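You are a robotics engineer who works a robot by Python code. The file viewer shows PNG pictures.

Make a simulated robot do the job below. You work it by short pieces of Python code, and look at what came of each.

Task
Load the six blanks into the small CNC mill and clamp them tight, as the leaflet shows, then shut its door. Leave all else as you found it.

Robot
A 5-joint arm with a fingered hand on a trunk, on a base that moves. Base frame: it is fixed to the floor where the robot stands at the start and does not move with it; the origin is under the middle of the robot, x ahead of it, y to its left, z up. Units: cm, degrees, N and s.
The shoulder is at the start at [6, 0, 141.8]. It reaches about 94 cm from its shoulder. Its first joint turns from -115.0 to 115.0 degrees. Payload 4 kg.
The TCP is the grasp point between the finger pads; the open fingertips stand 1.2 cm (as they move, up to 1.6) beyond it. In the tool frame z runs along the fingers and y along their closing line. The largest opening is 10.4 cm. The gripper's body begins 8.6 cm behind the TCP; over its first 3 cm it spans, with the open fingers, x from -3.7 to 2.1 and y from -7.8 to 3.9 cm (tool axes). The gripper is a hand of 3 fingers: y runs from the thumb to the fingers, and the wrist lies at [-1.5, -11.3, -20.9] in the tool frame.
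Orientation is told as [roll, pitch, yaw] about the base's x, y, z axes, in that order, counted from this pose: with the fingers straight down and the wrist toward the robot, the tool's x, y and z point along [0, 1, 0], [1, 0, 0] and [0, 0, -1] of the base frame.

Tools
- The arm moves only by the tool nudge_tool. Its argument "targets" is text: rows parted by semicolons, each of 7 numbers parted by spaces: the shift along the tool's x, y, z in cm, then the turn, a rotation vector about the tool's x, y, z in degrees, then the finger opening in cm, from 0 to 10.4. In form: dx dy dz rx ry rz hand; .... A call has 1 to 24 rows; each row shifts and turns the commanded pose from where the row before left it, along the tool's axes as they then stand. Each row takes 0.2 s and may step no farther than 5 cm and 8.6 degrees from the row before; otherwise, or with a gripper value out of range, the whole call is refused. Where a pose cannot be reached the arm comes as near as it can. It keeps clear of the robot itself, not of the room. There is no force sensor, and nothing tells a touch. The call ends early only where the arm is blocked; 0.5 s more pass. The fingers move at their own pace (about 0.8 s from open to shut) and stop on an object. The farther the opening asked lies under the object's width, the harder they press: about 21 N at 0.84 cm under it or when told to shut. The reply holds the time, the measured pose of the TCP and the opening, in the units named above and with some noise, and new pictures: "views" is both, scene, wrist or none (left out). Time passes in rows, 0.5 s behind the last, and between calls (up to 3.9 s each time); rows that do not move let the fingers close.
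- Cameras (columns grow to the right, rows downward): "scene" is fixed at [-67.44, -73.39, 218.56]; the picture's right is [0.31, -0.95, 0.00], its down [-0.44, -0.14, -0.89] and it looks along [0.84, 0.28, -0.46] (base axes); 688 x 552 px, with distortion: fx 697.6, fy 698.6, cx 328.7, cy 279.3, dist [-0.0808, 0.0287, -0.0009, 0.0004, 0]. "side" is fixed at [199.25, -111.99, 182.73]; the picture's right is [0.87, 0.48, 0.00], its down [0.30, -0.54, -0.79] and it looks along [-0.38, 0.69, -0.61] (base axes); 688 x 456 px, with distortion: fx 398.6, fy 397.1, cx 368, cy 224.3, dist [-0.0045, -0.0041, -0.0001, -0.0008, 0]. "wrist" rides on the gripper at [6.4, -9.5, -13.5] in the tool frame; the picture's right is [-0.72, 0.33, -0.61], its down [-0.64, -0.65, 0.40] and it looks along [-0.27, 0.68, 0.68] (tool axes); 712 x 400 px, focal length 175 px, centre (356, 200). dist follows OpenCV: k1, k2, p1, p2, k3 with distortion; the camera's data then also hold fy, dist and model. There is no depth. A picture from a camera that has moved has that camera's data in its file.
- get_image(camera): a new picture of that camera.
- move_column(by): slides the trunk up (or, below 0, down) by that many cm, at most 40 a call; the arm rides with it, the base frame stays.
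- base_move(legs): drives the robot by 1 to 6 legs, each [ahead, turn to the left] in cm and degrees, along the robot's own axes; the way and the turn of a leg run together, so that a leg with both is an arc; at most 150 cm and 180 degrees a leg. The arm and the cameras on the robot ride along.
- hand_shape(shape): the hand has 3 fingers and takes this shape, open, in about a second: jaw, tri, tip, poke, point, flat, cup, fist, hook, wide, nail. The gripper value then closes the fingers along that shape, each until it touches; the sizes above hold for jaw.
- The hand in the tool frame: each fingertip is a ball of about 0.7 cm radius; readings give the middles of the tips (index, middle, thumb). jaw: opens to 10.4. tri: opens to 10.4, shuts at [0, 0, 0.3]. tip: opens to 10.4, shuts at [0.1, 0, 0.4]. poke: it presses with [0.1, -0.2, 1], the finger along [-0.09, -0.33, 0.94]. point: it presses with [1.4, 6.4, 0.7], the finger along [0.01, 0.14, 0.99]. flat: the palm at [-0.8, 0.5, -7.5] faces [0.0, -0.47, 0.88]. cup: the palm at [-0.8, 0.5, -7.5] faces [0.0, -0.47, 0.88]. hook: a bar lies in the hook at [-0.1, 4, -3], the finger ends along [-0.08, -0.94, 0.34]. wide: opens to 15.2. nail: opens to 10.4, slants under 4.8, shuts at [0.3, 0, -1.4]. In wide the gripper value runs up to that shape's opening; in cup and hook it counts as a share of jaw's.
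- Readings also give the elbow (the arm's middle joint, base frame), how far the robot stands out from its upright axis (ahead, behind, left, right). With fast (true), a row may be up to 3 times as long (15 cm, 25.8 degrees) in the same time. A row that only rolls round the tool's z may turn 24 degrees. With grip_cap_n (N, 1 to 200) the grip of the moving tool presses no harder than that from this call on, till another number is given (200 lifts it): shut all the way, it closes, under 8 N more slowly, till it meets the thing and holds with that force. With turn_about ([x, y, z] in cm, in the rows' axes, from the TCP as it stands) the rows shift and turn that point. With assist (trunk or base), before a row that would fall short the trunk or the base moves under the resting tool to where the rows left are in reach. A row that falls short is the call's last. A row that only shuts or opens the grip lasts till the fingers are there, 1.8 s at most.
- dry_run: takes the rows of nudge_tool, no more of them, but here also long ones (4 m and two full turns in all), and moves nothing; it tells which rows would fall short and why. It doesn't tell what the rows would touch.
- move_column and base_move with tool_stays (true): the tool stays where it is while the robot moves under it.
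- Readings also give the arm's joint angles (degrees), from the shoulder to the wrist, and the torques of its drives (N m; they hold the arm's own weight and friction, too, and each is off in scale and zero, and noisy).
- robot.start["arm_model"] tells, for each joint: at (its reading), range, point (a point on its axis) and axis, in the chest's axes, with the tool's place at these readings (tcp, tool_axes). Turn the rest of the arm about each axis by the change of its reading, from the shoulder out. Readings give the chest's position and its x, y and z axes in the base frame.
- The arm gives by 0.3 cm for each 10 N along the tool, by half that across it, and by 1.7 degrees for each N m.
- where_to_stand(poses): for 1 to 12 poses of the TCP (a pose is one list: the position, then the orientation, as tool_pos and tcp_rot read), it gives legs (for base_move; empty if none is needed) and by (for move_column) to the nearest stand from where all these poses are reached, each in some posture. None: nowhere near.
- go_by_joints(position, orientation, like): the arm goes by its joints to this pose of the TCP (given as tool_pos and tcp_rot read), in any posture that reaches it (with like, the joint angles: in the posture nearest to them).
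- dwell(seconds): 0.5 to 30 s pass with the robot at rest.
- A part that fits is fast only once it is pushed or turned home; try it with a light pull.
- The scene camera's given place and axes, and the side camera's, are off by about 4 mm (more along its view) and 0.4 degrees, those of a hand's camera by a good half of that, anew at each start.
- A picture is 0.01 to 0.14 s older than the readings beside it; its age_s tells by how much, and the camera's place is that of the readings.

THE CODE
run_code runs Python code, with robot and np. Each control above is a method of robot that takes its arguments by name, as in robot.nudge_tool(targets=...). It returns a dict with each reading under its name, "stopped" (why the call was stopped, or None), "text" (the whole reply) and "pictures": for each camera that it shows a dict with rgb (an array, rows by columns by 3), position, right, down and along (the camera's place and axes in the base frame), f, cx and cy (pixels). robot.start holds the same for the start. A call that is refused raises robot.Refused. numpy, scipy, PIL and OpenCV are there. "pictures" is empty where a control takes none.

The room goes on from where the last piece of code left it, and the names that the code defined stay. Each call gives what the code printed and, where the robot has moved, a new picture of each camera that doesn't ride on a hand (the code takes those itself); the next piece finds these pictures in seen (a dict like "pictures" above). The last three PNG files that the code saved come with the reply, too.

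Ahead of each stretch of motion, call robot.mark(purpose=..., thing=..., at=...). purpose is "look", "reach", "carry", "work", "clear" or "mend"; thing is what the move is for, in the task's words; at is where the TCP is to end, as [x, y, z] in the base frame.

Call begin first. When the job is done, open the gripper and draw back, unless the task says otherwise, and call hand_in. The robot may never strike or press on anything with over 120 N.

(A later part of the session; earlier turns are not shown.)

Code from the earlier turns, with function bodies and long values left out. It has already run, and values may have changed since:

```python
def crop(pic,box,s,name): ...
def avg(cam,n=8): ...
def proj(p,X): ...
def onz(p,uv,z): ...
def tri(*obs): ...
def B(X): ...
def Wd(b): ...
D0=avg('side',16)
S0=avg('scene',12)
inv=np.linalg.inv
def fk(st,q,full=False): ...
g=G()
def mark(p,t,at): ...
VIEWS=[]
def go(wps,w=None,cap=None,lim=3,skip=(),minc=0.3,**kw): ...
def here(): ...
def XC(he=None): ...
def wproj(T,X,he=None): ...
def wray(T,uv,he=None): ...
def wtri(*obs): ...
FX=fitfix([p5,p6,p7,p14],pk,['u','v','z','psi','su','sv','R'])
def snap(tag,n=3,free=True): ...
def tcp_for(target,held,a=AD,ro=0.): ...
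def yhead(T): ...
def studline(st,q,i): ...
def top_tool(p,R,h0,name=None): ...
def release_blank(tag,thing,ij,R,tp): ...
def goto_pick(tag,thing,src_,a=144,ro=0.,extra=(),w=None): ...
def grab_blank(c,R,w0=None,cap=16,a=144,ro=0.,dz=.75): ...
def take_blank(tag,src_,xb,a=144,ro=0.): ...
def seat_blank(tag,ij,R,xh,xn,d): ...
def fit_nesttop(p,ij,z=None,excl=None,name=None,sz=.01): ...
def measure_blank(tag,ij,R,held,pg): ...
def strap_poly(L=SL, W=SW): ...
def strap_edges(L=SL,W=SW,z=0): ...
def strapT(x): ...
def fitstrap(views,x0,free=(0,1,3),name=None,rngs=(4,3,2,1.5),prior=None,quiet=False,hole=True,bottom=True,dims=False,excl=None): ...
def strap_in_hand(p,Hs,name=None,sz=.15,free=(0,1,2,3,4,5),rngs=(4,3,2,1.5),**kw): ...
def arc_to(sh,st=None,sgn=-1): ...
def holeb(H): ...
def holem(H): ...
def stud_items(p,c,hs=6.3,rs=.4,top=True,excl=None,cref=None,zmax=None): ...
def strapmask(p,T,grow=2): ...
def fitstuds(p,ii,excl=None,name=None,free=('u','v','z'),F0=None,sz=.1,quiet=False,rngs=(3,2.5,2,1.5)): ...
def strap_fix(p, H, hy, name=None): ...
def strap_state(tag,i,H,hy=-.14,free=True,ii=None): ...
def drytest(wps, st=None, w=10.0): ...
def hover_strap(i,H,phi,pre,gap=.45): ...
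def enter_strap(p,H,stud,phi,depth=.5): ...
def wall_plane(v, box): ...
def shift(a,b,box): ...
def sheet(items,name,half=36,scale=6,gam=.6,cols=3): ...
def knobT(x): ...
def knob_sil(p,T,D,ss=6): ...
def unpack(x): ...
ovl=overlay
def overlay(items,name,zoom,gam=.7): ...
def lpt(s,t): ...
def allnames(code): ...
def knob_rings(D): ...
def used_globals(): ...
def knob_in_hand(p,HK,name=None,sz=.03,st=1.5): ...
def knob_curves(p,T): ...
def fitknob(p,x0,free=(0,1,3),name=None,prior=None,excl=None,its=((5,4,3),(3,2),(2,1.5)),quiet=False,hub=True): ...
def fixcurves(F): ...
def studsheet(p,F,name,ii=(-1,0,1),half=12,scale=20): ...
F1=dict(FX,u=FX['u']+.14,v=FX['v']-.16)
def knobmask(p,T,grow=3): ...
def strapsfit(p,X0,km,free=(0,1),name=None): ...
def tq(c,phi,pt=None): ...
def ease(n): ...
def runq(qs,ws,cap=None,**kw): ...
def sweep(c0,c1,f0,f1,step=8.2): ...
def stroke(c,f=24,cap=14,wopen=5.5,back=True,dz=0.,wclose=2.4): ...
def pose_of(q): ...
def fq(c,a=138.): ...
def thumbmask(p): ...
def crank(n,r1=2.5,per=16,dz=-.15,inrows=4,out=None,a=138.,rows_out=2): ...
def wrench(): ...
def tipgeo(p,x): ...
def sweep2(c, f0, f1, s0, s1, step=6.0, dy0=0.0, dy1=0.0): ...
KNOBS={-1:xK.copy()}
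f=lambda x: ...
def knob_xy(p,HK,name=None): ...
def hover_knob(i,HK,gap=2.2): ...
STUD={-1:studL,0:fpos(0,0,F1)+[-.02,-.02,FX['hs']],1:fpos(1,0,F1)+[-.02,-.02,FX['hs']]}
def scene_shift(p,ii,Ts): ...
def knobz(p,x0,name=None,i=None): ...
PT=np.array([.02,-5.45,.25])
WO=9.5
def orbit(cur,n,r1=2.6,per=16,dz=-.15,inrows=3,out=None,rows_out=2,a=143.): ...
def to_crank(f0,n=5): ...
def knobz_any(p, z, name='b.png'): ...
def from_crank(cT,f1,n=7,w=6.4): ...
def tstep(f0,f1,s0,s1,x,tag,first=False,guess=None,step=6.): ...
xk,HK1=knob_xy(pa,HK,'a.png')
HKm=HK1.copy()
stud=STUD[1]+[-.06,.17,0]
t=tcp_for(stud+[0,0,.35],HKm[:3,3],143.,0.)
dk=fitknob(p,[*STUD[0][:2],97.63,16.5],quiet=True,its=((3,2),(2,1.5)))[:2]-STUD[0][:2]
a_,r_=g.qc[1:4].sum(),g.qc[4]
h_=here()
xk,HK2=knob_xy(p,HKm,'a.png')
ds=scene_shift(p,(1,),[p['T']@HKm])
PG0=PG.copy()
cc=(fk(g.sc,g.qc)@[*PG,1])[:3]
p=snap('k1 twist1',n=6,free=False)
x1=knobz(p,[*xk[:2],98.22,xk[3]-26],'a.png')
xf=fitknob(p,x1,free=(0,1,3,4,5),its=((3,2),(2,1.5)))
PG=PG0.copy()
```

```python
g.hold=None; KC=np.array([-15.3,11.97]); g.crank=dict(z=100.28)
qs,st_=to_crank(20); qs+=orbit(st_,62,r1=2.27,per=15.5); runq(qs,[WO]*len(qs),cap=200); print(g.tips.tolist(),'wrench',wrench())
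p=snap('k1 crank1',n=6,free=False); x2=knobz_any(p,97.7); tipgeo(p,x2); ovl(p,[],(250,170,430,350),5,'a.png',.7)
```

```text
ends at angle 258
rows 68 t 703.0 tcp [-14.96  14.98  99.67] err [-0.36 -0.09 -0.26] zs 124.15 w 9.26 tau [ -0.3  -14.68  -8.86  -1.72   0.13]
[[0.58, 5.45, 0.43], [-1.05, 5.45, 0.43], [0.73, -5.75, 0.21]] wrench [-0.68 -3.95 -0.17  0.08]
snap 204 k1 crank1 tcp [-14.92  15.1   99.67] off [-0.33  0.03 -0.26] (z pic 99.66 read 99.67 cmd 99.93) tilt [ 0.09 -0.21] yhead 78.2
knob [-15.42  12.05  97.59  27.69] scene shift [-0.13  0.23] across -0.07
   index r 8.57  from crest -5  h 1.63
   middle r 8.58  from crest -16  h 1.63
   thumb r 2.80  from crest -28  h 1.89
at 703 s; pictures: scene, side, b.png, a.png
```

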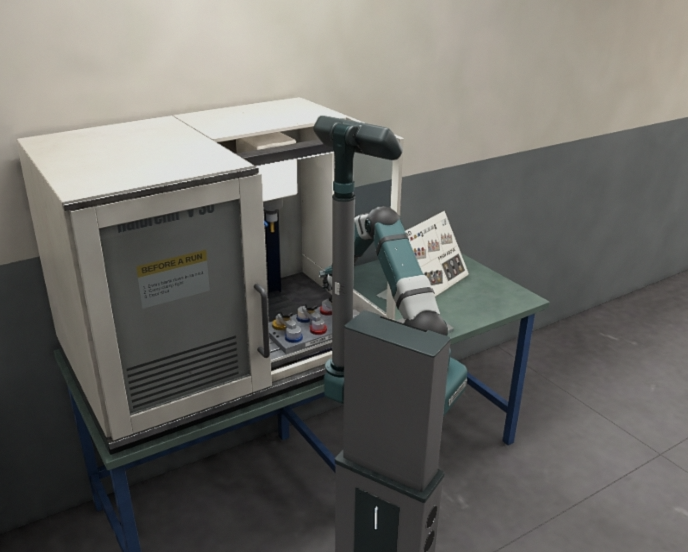

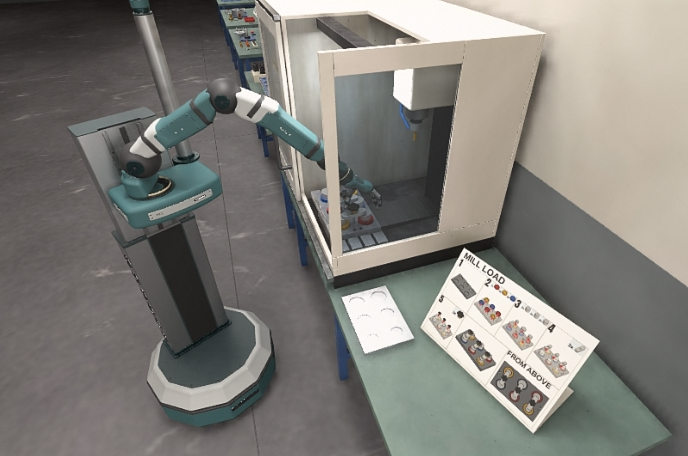

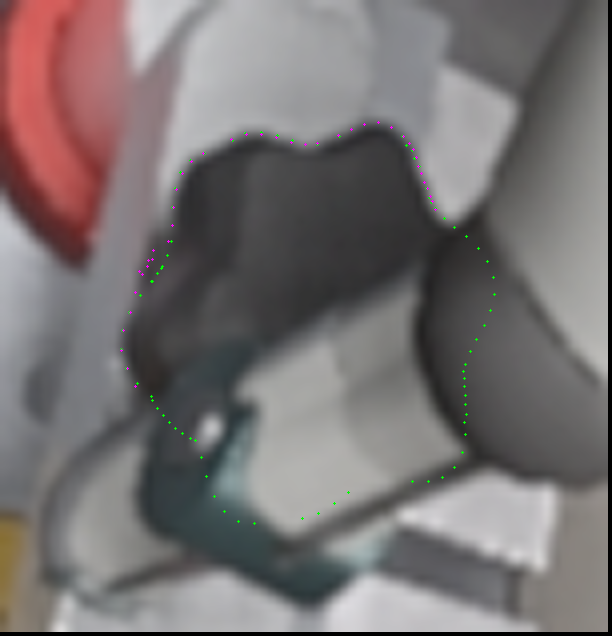

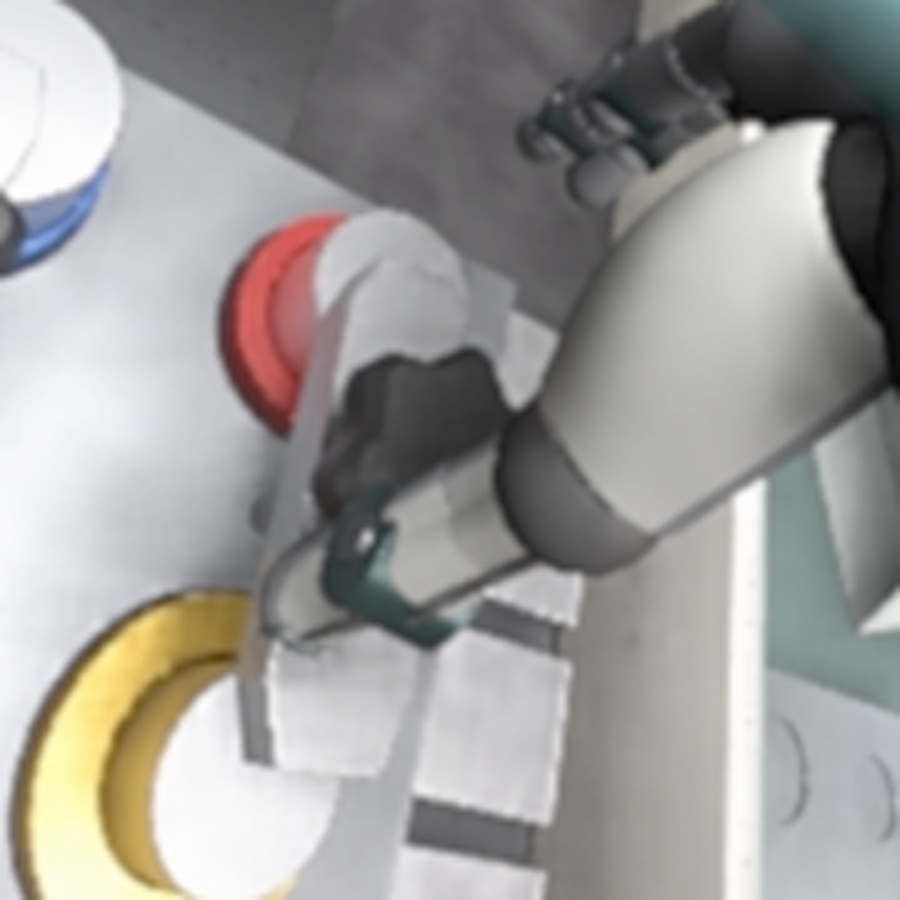

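```python
cur=(fk(g.sc,g.qc)@[*PT,1])[:3]; qs=orbit(cur,16,r1=2.25,inrows=1,per=16,dz=-.05); runq(qs,[WO]*len(qs)); print(g.tips.tolist(),'wrench',wrench())
p=snap('k1 crank2',n=6,free=False); x3=knobz_any(p,97.6); tipgeo(p,x3); print([(f_,round(yhead(fk(g.sc,tq([-15.3,12,99.7],f_))),1)) for f_ in (-34,-28,-20,-10,0,10,20,30)])
```

```text
ends at angle 258
rows 16 t 706.7 tcp [-14.88  15.12  99.83] err [-0.29  0.03 -0.05] zs 124.15 w 10.06 tau [ -0.3  -14.88  -7.69  -1.43   0.07]
[[0.58, 5.45, 0.43], [-1.05, 5.45, 0.43], [0.53, -6.26, 0.06]] wrench [-0.34 -1.86 -0.86  0.04]
snap 205 k1 crank2 tcp [-14.95  15.11  99.89] off [-0.36  0.02  0.01] (z pic 99.91 read 99.83 cmd 99.88) tilt [-0.03 -0.29] yhead 78.2
knob [-15.43  12.01  97.64  16.04] scene shift [-0.14  0.18] across -0.06
   index r 8.61  from crest 7  h 1.79
   middle r 8.63  from crest -4  h 1.79
   thumb r 3.20  from crest -10  h 2.22
[(-34, np.float64(117.3)), (-28, np.float64(112.3)), (-20, np.float64(104.2)), (-10, np.float64(91.8)), (0, np.float64(77.9)), (10, np.float64(64.0)), (20, np.float64(51.9)), (30, np.float64(42.4))]
at 707 s; pictures: scene, side, b.png
```

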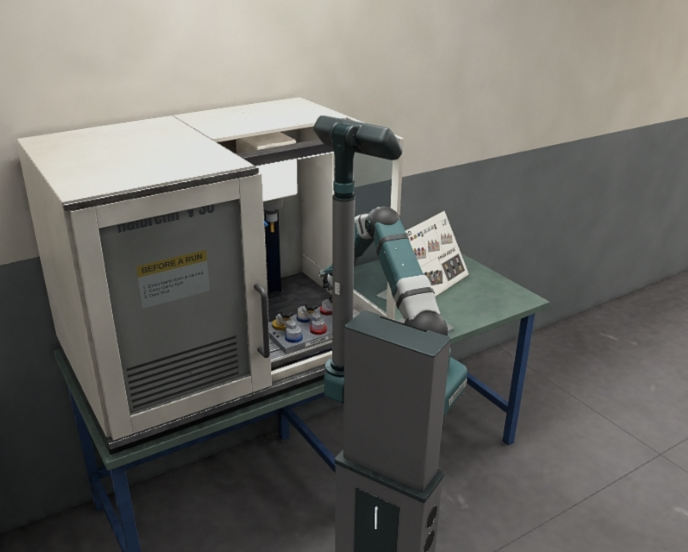

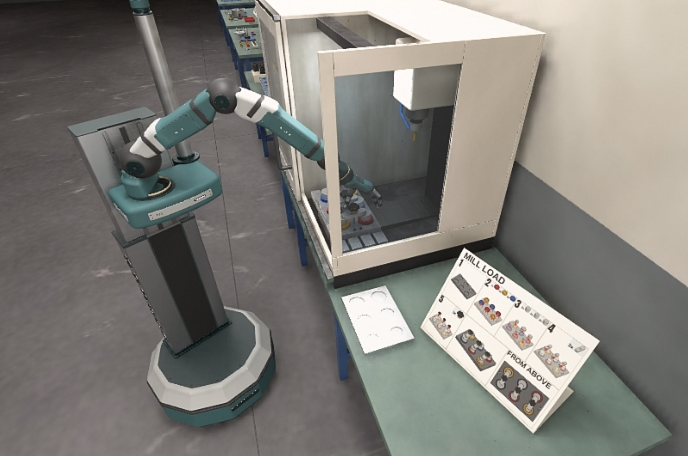

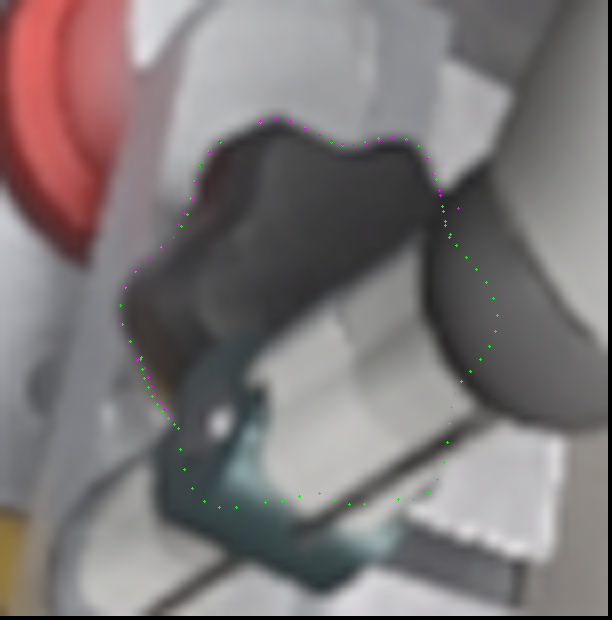

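```python
cT=np.array([-15.24,11.98,99.55]); mark('work','third star knob: tighten it',cT)
qs,ws=from_crank(cT,-22); runq(qs,ws); TAU0=g.tau.copy()
p=snap('k1 tighten0',n=6); x4=knobz_any(p,97.6,'a.png'); tipgeo(p,x4); kt=(inv(p['T'])@knobT(x4)@[0,0,1.85,1])[:3]; print(g.tips.tolist(),kt)
dd=p['T'][:3,:3]@(kt-[-.1,0,.33]); print('correction',dd); cT=cT+np.clip(dd,-.25,.25)*.7
p,x5=tstep(-22,2,0,.35,x4,'k1 tighten1',first=True,step=6.5)
```

```text
rows 8 t 708.7 tcp [-15.56  12.1   99.55] err [-0.1   0.15 -0.27] zs 124.09 w 6.19 tau [ -0.75 -13.94  -5.91  -0.86   0.05]
snap 206 k1 tighten0 tcp [-15.7   12.08  99.65] off [-0.24  0.13 -0.17] (z pic 99.63 read 99.55 cmd 99.82) tilt [20.48  5.9 ] yhead 106.3
knob [-15.46  12.04  97.69  15.92] scene shift [-0.18  0.18] across -0.05
   index r 3.98  from crest -21  h 1.40
   middle r 4.12  from crest 18  h 1.97
   thumb r 3.82  from crest 30  h 1.70
[[0.57, 3.83, 0.38], [-1.04, 3.92, 0.41], [-0.06, -3.92, 0.32]] [-0.16 -0.11  0.19]
correction [ 0.04 -0.1   0.15]
rows 8 t 711.3 tcp [-15.31  12.07  99.53] err [-0.35  0.2  -0.46] zs 124.23 w 3.18 tau [  3.63 -15.49  -7.31  -1.08   0.  ]
snap 207 k1 tighten1 tcp [-15.38  12.09  99.61] off [-0.43  0.21 -0.38] (z pic 99.65 read 99.53 cmd 99.99) tilt [-1.77 -0.01] yhead 75.4
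knob [-15.47  12.03  97.62  54.91] scene shift [-0.19  0.19] across -0.06
[[0.56, 2.33, 0.34], [-1.19, 2.25, 0.34], [-0.05, -2.63, 0.29]] wrench [-6.26  1.49 -2.68  0.2 ] hand turned -32, knob -21 (mod 60)
   index r 2.45  from crest -28  h 1.64
   middle r 2.63  from crest -8  h 1.59
   thumb r 2.56  from crest 23  h 1.71
knob in tool [ 0.06 -0.07  0.19]
at 711 s; pictures: scene, side, a.png, b.png
```

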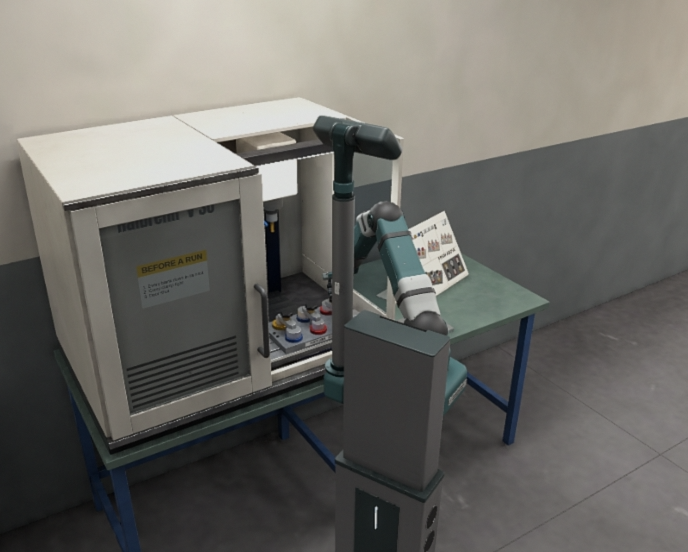

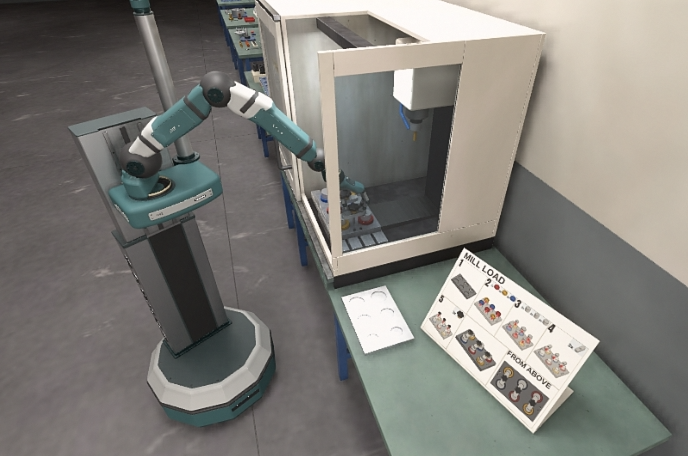

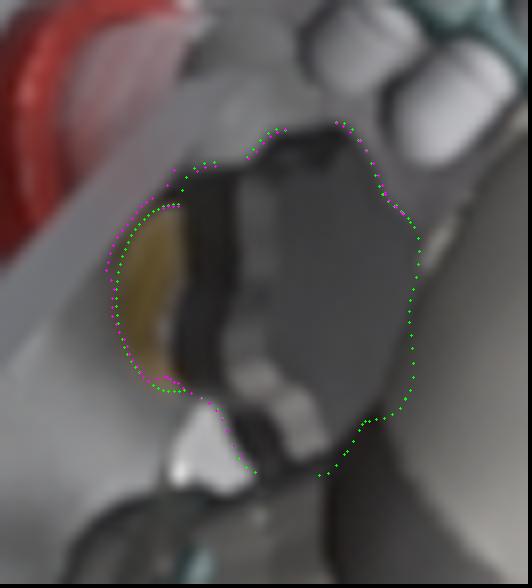

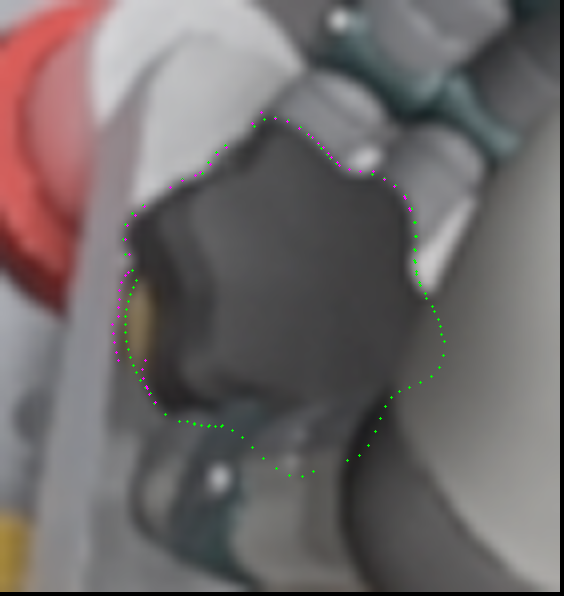

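```python
import inspect
mark('work','third clamp knob',cT)
p,x6=tstep(2,25,.35,.6,x5,'k3 t6',step=6.5)
```

```text
rows 7 t 713.1 tcp [-15.02  11.7   99.65] err [-0.3   0.21 -0.35] zs 124.23 w 3.08 tau [  1.87 -14.1   -5.09  -0.76   0.19]
snap 208 k3 t6 tcp [-15.12  11.84  99.72] off [-0.4   0.36 -0.28] (z pic 99.75 read 99.65 cmd 100.00) tilt [-17.67  16.27] yhead 46.9
knob [-15.43  12.1   97.75  34.32] scene shift [-0.05  0.15] across 0.09
[[0.73, 2.35, 0.38], [-1.08, 2.19, 0.38], [-0.23, -2.51, 0.29]] wrench [-3.11  2.51 -0.85  0.33] hand turned -28, knob -21 (mod 60)
   index r 2.42  from crest 23  h 1.93
   middle r 2.53  from crest -16  h 1.17
   thumb r 2.53  from crest 24  h 1.62
knob in tool [ 0.29 -0.03  0.33]
at 713 s; pictures: scene, side, b.png
```

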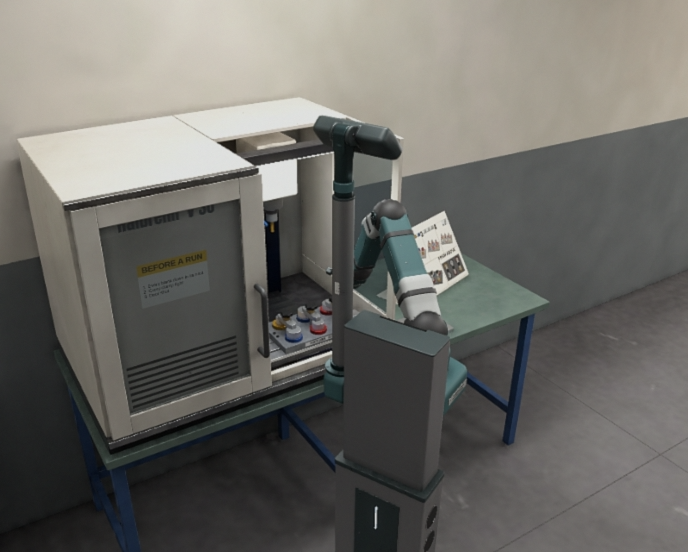

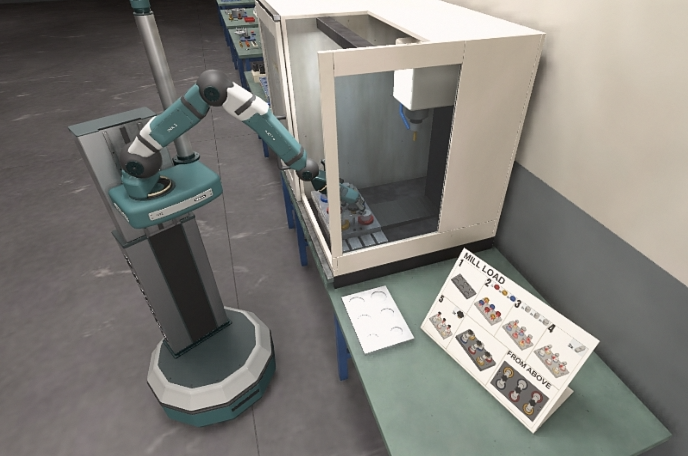

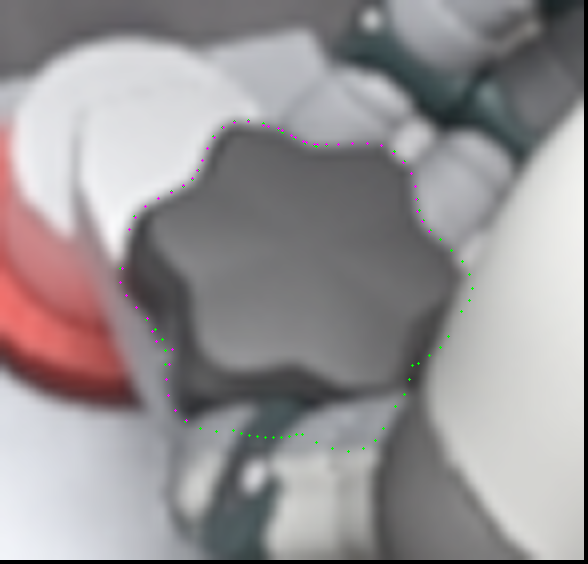

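```python
qs=[g.qc.copy()]+sweep2(cT,25,-34,.6,0,step=7.3); runq(qs,[6.2]*len(qs)); TAU0=g.tau.copy()
p,x7=tstep(-34,-8,0,.5,x6,'k3 t7',first=True)
```

```text
rows 15 t 717.3 tcp [-15.71  11.89  99.64] err [-0.24  0.08 -0.23] zs 124.11 w 6.26 tau [ -0.33 -12.73  -5.79  -0.83  -0.02]
rows 9 t 720.1 tcp [-15.49  12.08  99.76] err [-0.63  0.14 -0.21] zs 124.11 w 2.95 tau [  0.71 -14.63  -8.47  -1.35   0.28]
snap 209 k3 t7 tcp [-15.48  12.1   99.74] off [-0.63  0.16 -0.23] (z pic 99.73 read 99.76 cmd 99.97) tilt [ 8.18 -0.15] yhead 89.4
knob [-15.39  12.06  97.69  23.27] scene shift [-0.12  0.22] across -0.08
[[0.74, 2.13, 0.41], [-1.18, 2.1, 0.3], [-0.35, -2.56, 0.34]] wrench [-1.26 -1.35 -2.88  0.41] hand turned -29, knob -11 (mod 60)
   index r 2.30  from crest 26  h 1.53
   middle r 2.41  from crest -21  h 1.92
   thumb r 2.54  from crest 13  h 1.76
knob in tool [-0.06 -0.04  0.26]
at 720 s; pictures: scene, side, b.png
```

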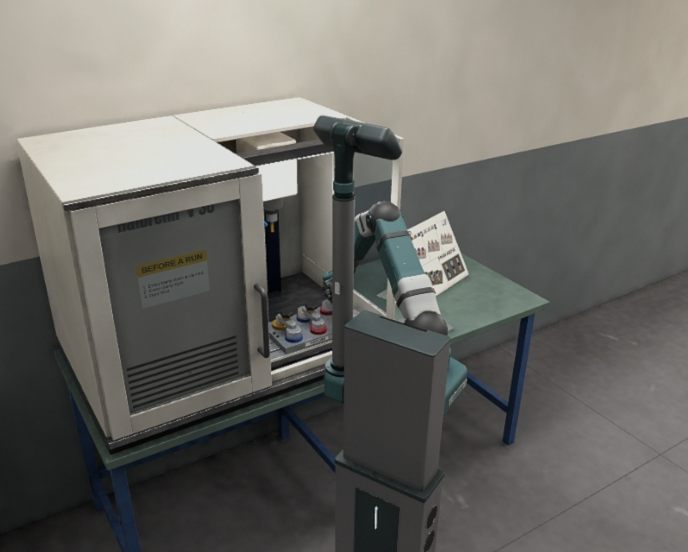

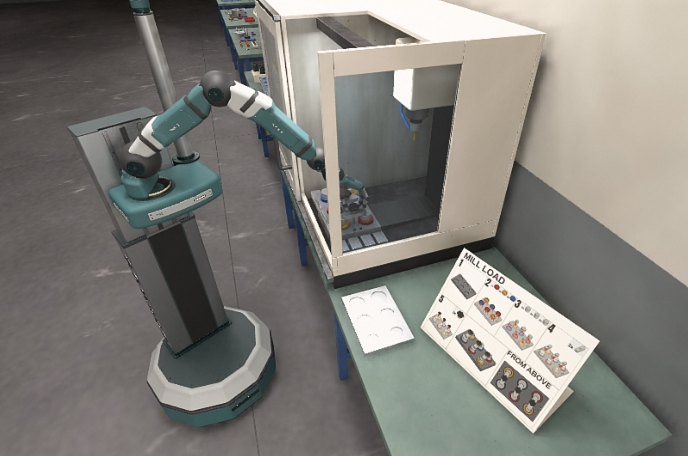

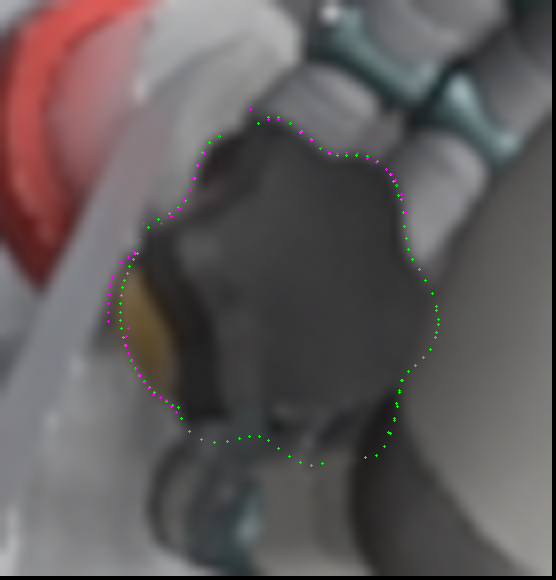

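```python
p,x8=tstep(-8,20,.5,.7,x7,'k3 t8',step=6.5)
```

```text
rows 9 t 722.2 tcp [-15.19  11.66  99.7 ] err [-0.56  0.17 -0.3 ] zs 124.11 w 3.08 tau [  0.88 -14.27  -6.28  -1.     0.53]
snap 210 k3 t8 tcp [-15.28  11.8   99.66] off [-0.65  0.31 -0.34] (z pic 99.62 read 99.70 cmd 100.00) tilt [-15.3   11.77] yhead 52.4
knob [-15.49  12.12  97.52  48.95] scene shift [-0.    0.07] across 0.23
[[0.54, 2.47, 0.39], [-1.12, 2.23, 0.27], [-0.27, -2.48, 0.2]] wrench [-0.5   1.34 -2.82  0.72] hand turned -37, knob -34 (mod 60)
   index r 2.36  from crest 10  h 1.95
   middle r 2.49  from crest -29  h 1.51
   thumb r 2.66  from crest 15  h 1.86
knob in tool [0.23 0.12 0.44]
at 722 s; pictures: scene, side, b.png
```

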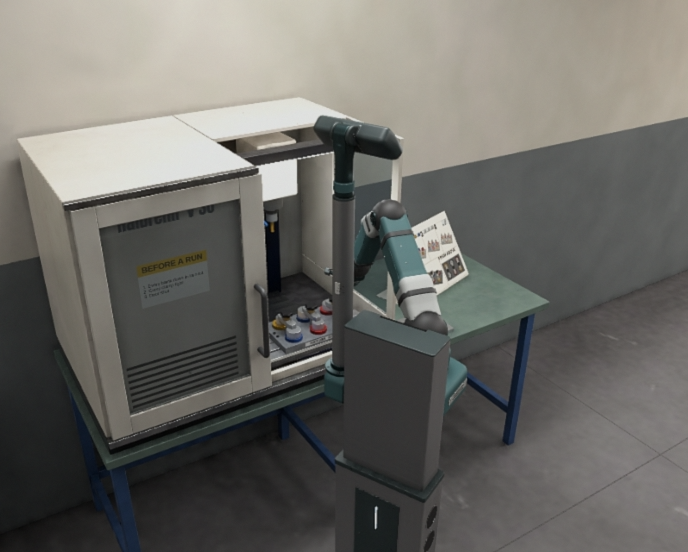

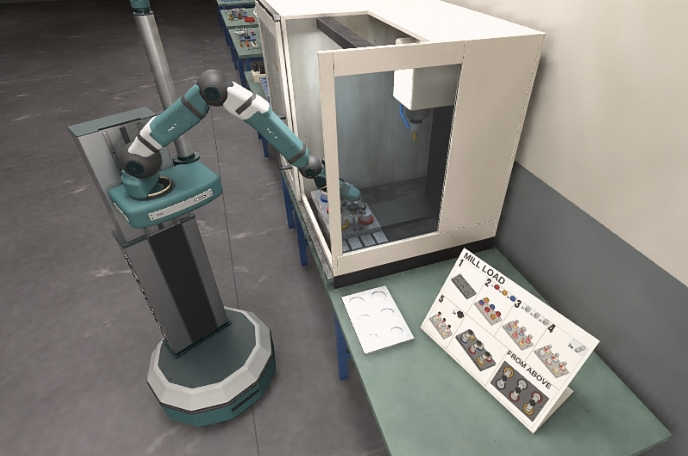

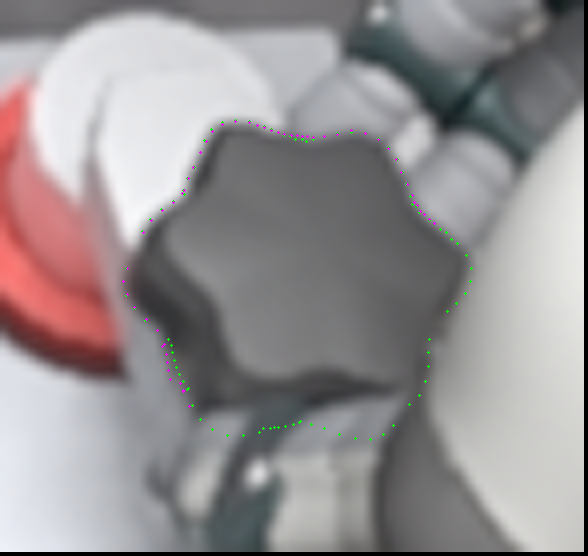

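```python
p,x9=tstep(20,33,.7,.65,x8,'k3 t9',step=5.5)
```

```text
rows 5 t 723.6 tcp [-15.09  11.52  99.58] err [-0.37  0.16 -0.41] zs 124.06 w 3.16 tau [ -1.61 -14.47  -7.09  -1.61   0.46]
snap 211 k3 t9 tcp [-15.13  11.61  99.57] off [-0.41  0.26 -0.42] (z pic 99.55 read 99.58 cmd 99.99) tilt [-19.9   23.86] yhead 40.3
knob [-15.38  12.08  97.61  42.62] scene shift [-0.01  0.16] across 0.06
[[0.45, 2.58, 0.32], [-1.08, 2.25, 0.43], [0.22, -2.52, 0.32]] wrench [ 2.28 -2.58 -2.13  0.49] hand turned -12, knob -6 (mod 60)
   index r 2.47  from crest -2  h 1.95
   middle r 2.46  from crest 29  h 1.02
   thumb r 2.63  from crest 1  h 1.80
knob in tool [0.35 0.11 0.41]
at 724 s; pictures: scene, side, b.png
```

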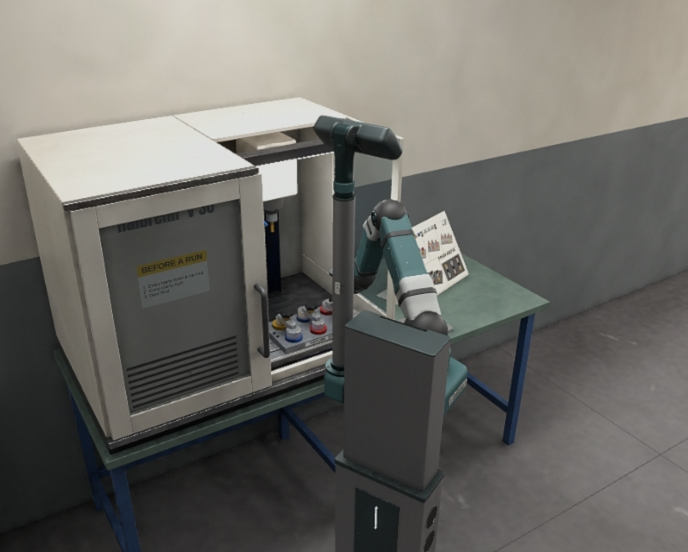

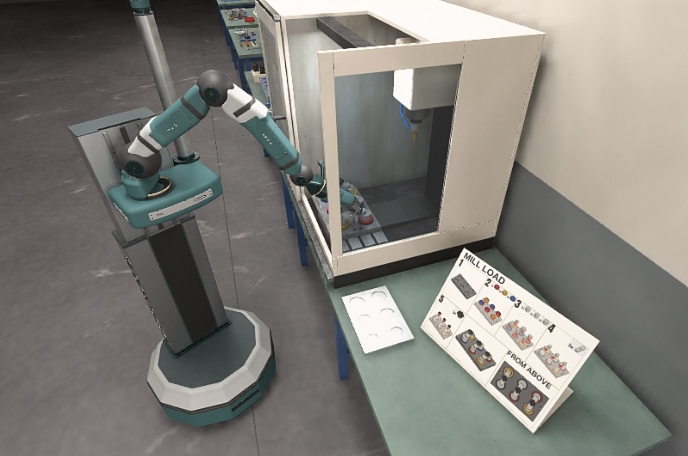

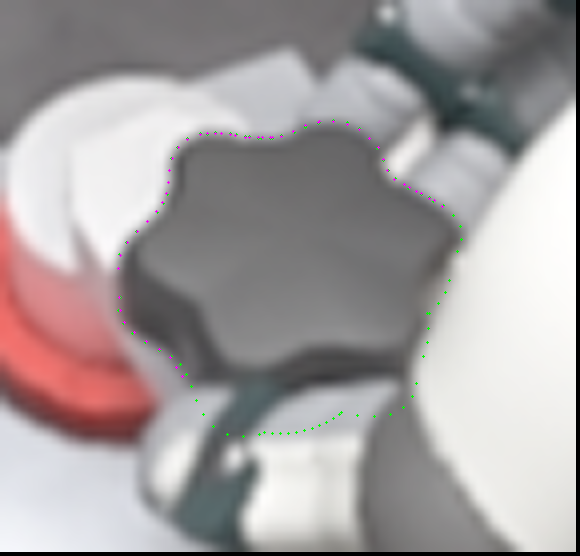

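```python
KNOBS[1]=x9.copy()
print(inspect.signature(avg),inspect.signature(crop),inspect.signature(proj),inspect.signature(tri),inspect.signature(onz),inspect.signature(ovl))
ps=avg('scene',6); pd=avg('side',6)
crop(ps,(200,150,420,420),4,'a.png'); crop(pd,(230,0,400,300),4,'b.png')
for z in (99,122):
    print(proj(ps,Wd([-53.2,-7.6,z])),proj(pd,Wd([-53.2,-7.6,z])))
```

```text
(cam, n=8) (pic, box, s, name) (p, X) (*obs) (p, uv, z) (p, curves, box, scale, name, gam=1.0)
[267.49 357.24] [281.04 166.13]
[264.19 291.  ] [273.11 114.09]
at 724 s; pictures: a.png, b.png
```

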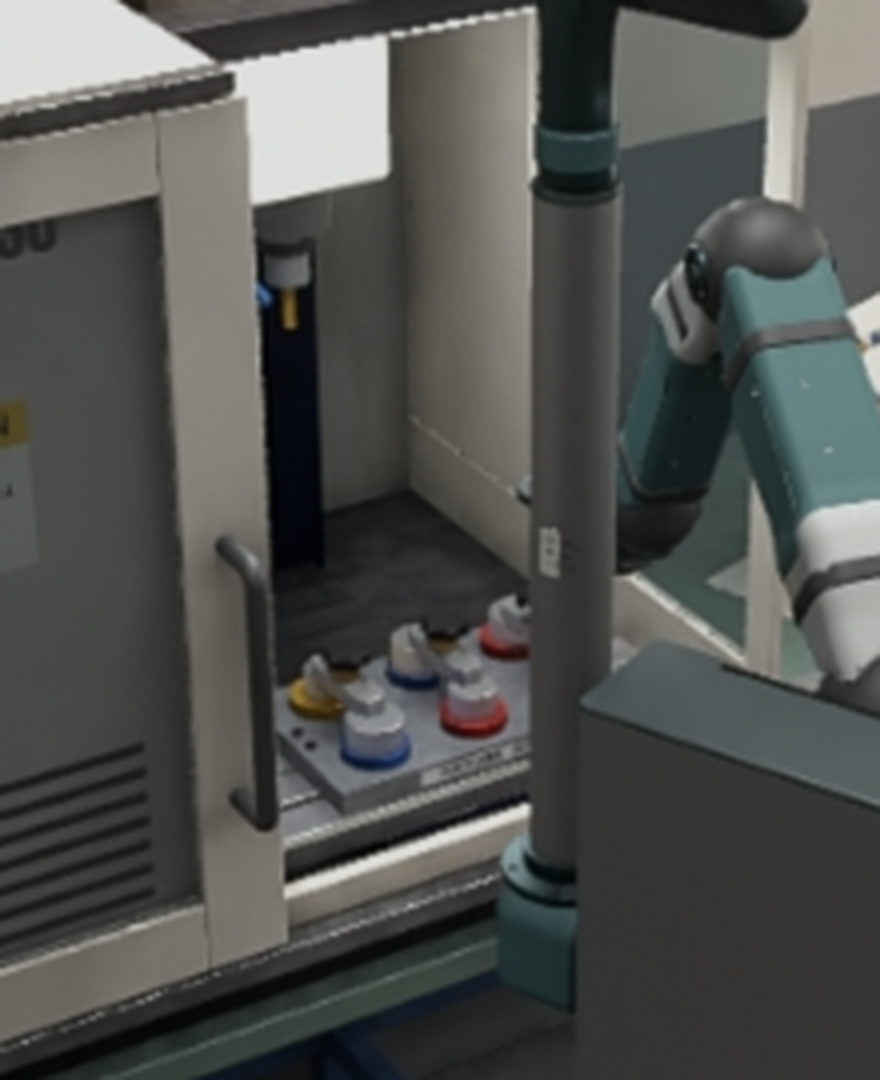

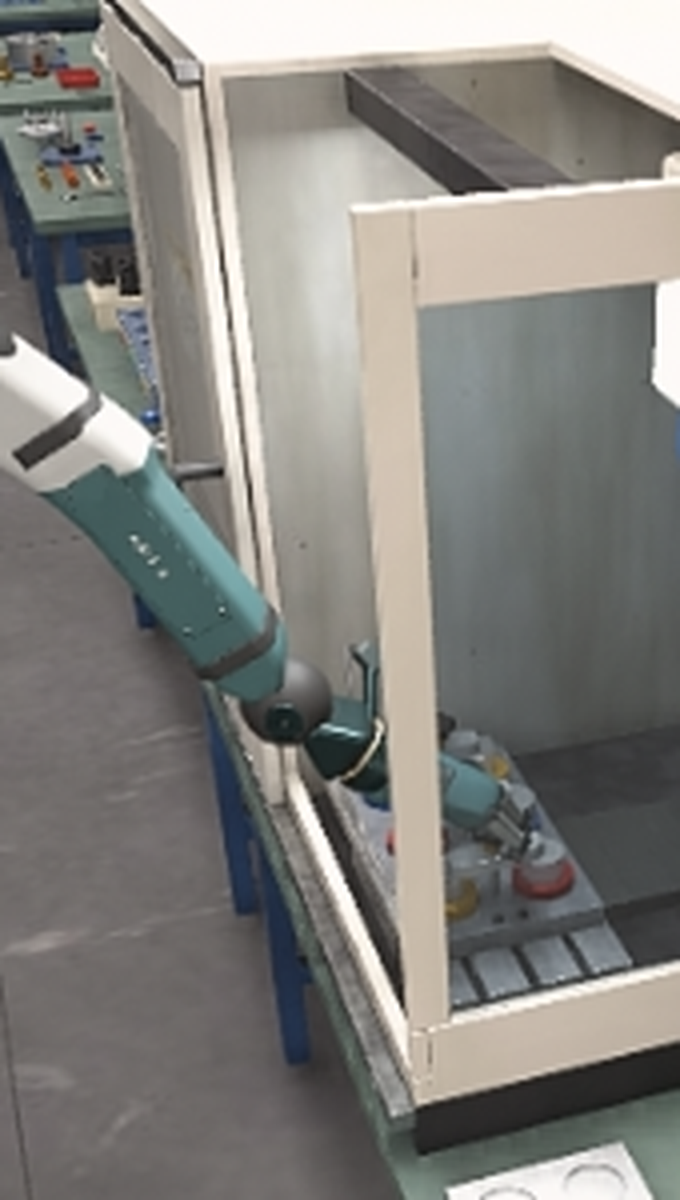

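```python
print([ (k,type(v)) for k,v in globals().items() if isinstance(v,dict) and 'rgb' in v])
print(robot.start.keys(), robot.start['pictures'].keys())
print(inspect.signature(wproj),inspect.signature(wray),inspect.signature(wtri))
for i,p_ in enumerate(VIEWS):
    T=p_['T']; cam=(T@XC()); 
    pts=np.array([[-53.2,-7.6,99],[-53.2,-7.6,122]])
    loc=(inv(cam)@np.c_[pts,[1,1]].T).T[:,:3]
    if (loc[:,2]>3).all():
        uv=np.array([wproj(T,x) for x in pts]).reshape(2,2)
        if ((uv[:,0]>0)&(uv[:,0]<712)&(uv[:,1]>0)&(uv[:,1]<400)).any(): print(i,p_['tag'],cam[:3,3],uv.round().tolist())
```

```text
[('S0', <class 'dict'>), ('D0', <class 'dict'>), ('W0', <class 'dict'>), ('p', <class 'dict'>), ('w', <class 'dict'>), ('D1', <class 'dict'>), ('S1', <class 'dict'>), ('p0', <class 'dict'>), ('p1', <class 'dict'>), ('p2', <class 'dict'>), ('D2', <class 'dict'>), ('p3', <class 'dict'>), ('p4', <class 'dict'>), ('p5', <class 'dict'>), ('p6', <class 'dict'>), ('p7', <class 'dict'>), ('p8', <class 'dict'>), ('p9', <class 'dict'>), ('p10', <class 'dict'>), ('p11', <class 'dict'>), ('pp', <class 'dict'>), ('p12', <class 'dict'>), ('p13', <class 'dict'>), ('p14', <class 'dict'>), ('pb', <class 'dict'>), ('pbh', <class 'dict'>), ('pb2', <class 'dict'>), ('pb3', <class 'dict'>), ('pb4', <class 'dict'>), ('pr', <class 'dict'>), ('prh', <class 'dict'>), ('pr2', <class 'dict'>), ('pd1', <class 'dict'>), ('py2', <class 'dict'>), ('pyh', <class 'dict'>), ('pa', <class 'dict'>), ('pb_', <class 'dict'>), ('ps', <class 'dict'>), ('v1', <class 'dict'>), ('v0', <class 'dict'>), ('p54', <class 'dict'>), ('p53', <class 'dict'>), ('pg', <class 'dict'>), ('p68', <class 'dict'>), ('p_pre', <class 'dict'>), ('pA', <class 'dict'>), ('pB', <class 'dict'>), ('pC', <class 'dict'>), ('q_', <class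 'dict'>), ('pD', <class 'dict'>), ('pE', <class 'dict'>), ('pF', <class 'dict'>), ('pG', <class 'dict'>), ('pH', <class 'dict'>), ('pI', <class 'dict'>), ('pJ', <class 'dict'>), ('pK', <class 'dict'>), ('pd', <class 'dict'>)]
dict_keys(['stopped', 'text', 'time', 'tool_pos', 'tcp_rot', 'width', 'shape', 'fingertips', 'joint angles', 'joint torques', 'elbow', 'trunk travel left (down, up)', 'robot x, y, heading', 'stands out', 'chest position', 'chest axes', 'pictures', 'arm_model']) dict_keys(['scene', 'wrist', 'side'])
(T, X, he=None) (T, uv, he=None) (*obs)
at 724 s; pictures: none, as the robot has not moved
```

```python
crop(D0,(250,90,320,200),10,'a.png'); crop(ps,(235,270,295,375),10,'b.png'); crop(D0,(230,0,400,300),4,'c.png')
```

```text
at 724 s; pictures: a.png, b.png, c.png
```

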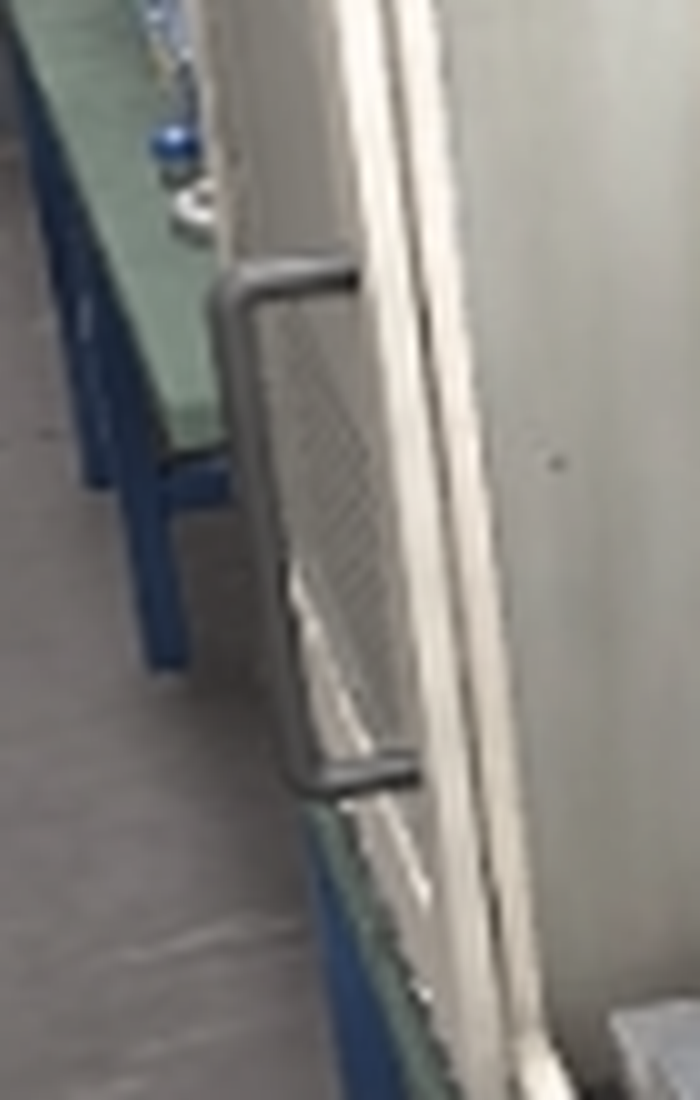

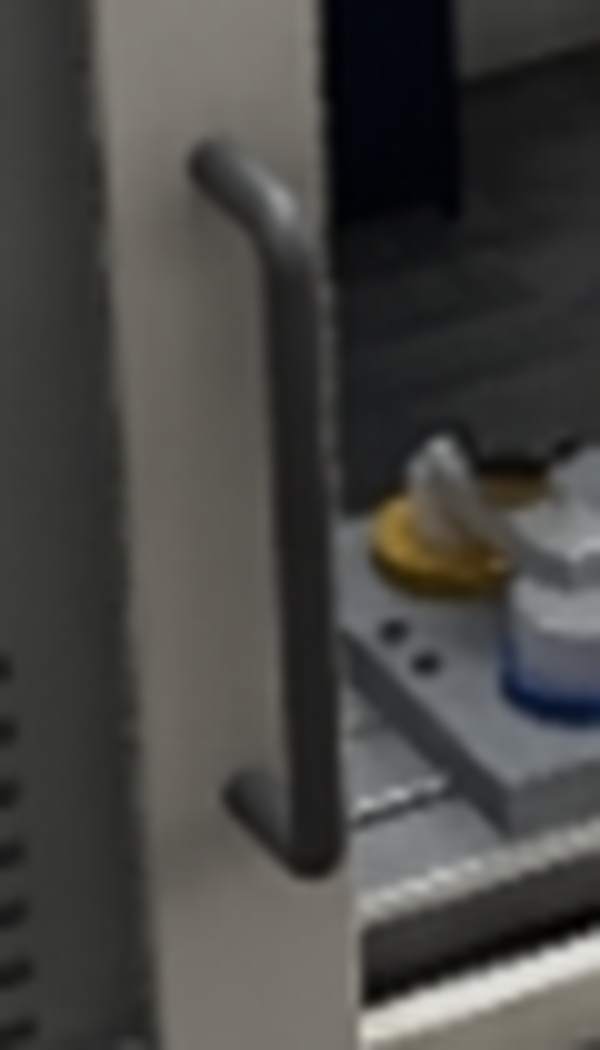

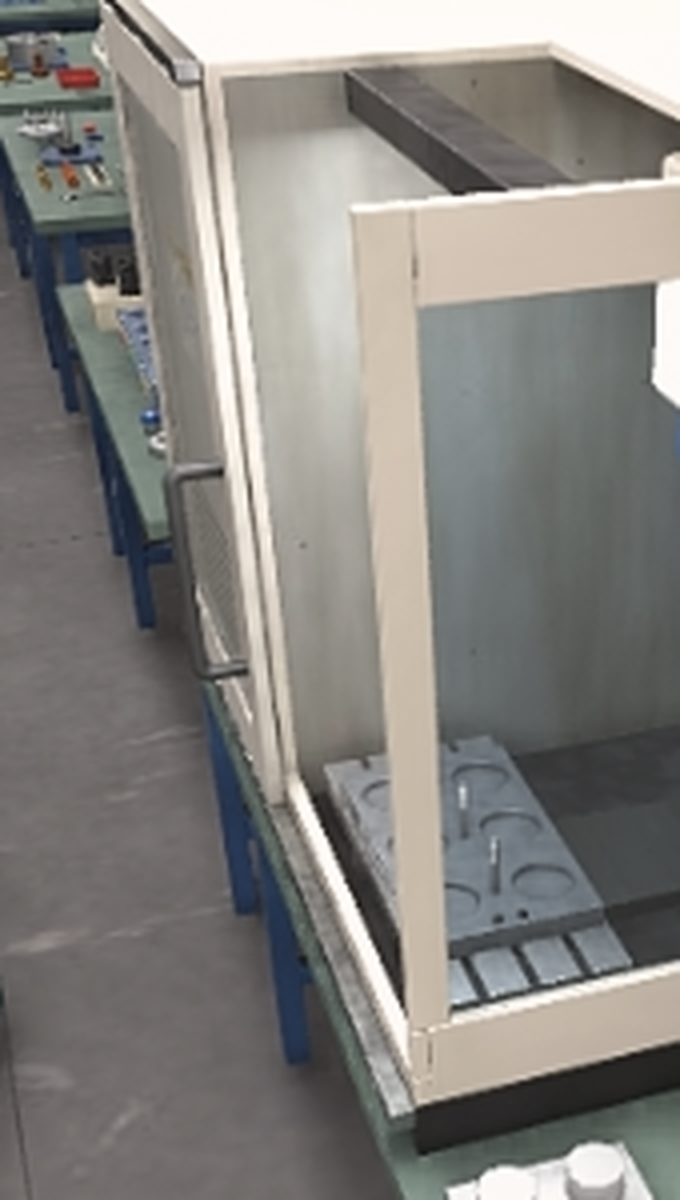

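```python
def cs(x,y): return (235+x/10-.5,270+y/10-.5)
def cd(x,y): return (250+x/10-.5,90+y/10-.5)
for nm,a_,b_ in [('top corner',cs(288,235),cd(228,283)),('bot corner',cs(315,858),cd(306,782)),('top root',cs(210,162),cd(355,272)),('bot root',cs(243,792),cd(415,766))]:
    r_=tri((ps,a_),(D0,b_)); print(nm,r_, B(r_[0]) if isinstance(r_,tuple) else B(r_))
# door right edge: top and bottom front corners
def cs4(x,y): return (200+x/4-.5,150+y/4-.5)
def cd4(x,y): return (230+x/4-.5,y/4-.5)
for nm,a_,b_ in [('door top',cs4(243,98),cd4(180,86)),('door bot',cs4(288,942),cd4(268,806))]:
    r_=tri((ps,a_),(D0,b_)); print(nm,r_, B(r_[0]) if isinstance(r_,tuple) else B(r_))
crop(S0,(0,80,480,480),2,'a.png')
print(STUD, FX)
```

```text
top corner (array([ 95.02,  -0.2 , 120.97]), [0.51, 0.51]) [-53.34  -7.82 120.97]
bot corner (array([95.25, -0.13, 99.  ]), [0.75, 0.75]) [-53.21  -7.62  99.  ]
top root (array([ 98.3 ,   3.61, 120.88]), [0.7, 0.7]) [-53.39  -2.8  120.88]
bot root (array([98.16,  3.51, 98.8 ]), [0.77, 0.77]) [-53.43  -2.96  98.8 ]
door top (array([100.59,   1.71, 155.27]), [0.23, 0.23]) [-50.41  -2.71 155.27]
door bot (array([101.07,   0.94,  83.39]), [0.95, 0.95]) [-49.55  -2.97  83.39]
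{-1: array([-34.64,  11.69,  98.64]), 0: array([-24.98,  11.8 ,  98.64]), 1: array([-15.32,  11.88,  98.64])} {'u': -25.1, 'v': 11.98, 'z': 92.57, 'psi': 0.5, 'su': 9.660288100558061, 'sv': 4.729131489253735, 'R': 3.0975612697205155, 'hs': 6.07, 'hu': 14.030538482788405, 'hv': 1.1525441611075689, 'hr': 0.4754523356295901, 'hwb': 8.941373592473784, 'hwf': 9.043954101999919, 'rs': 0.485}
at 724 s; pictures: a.png
```

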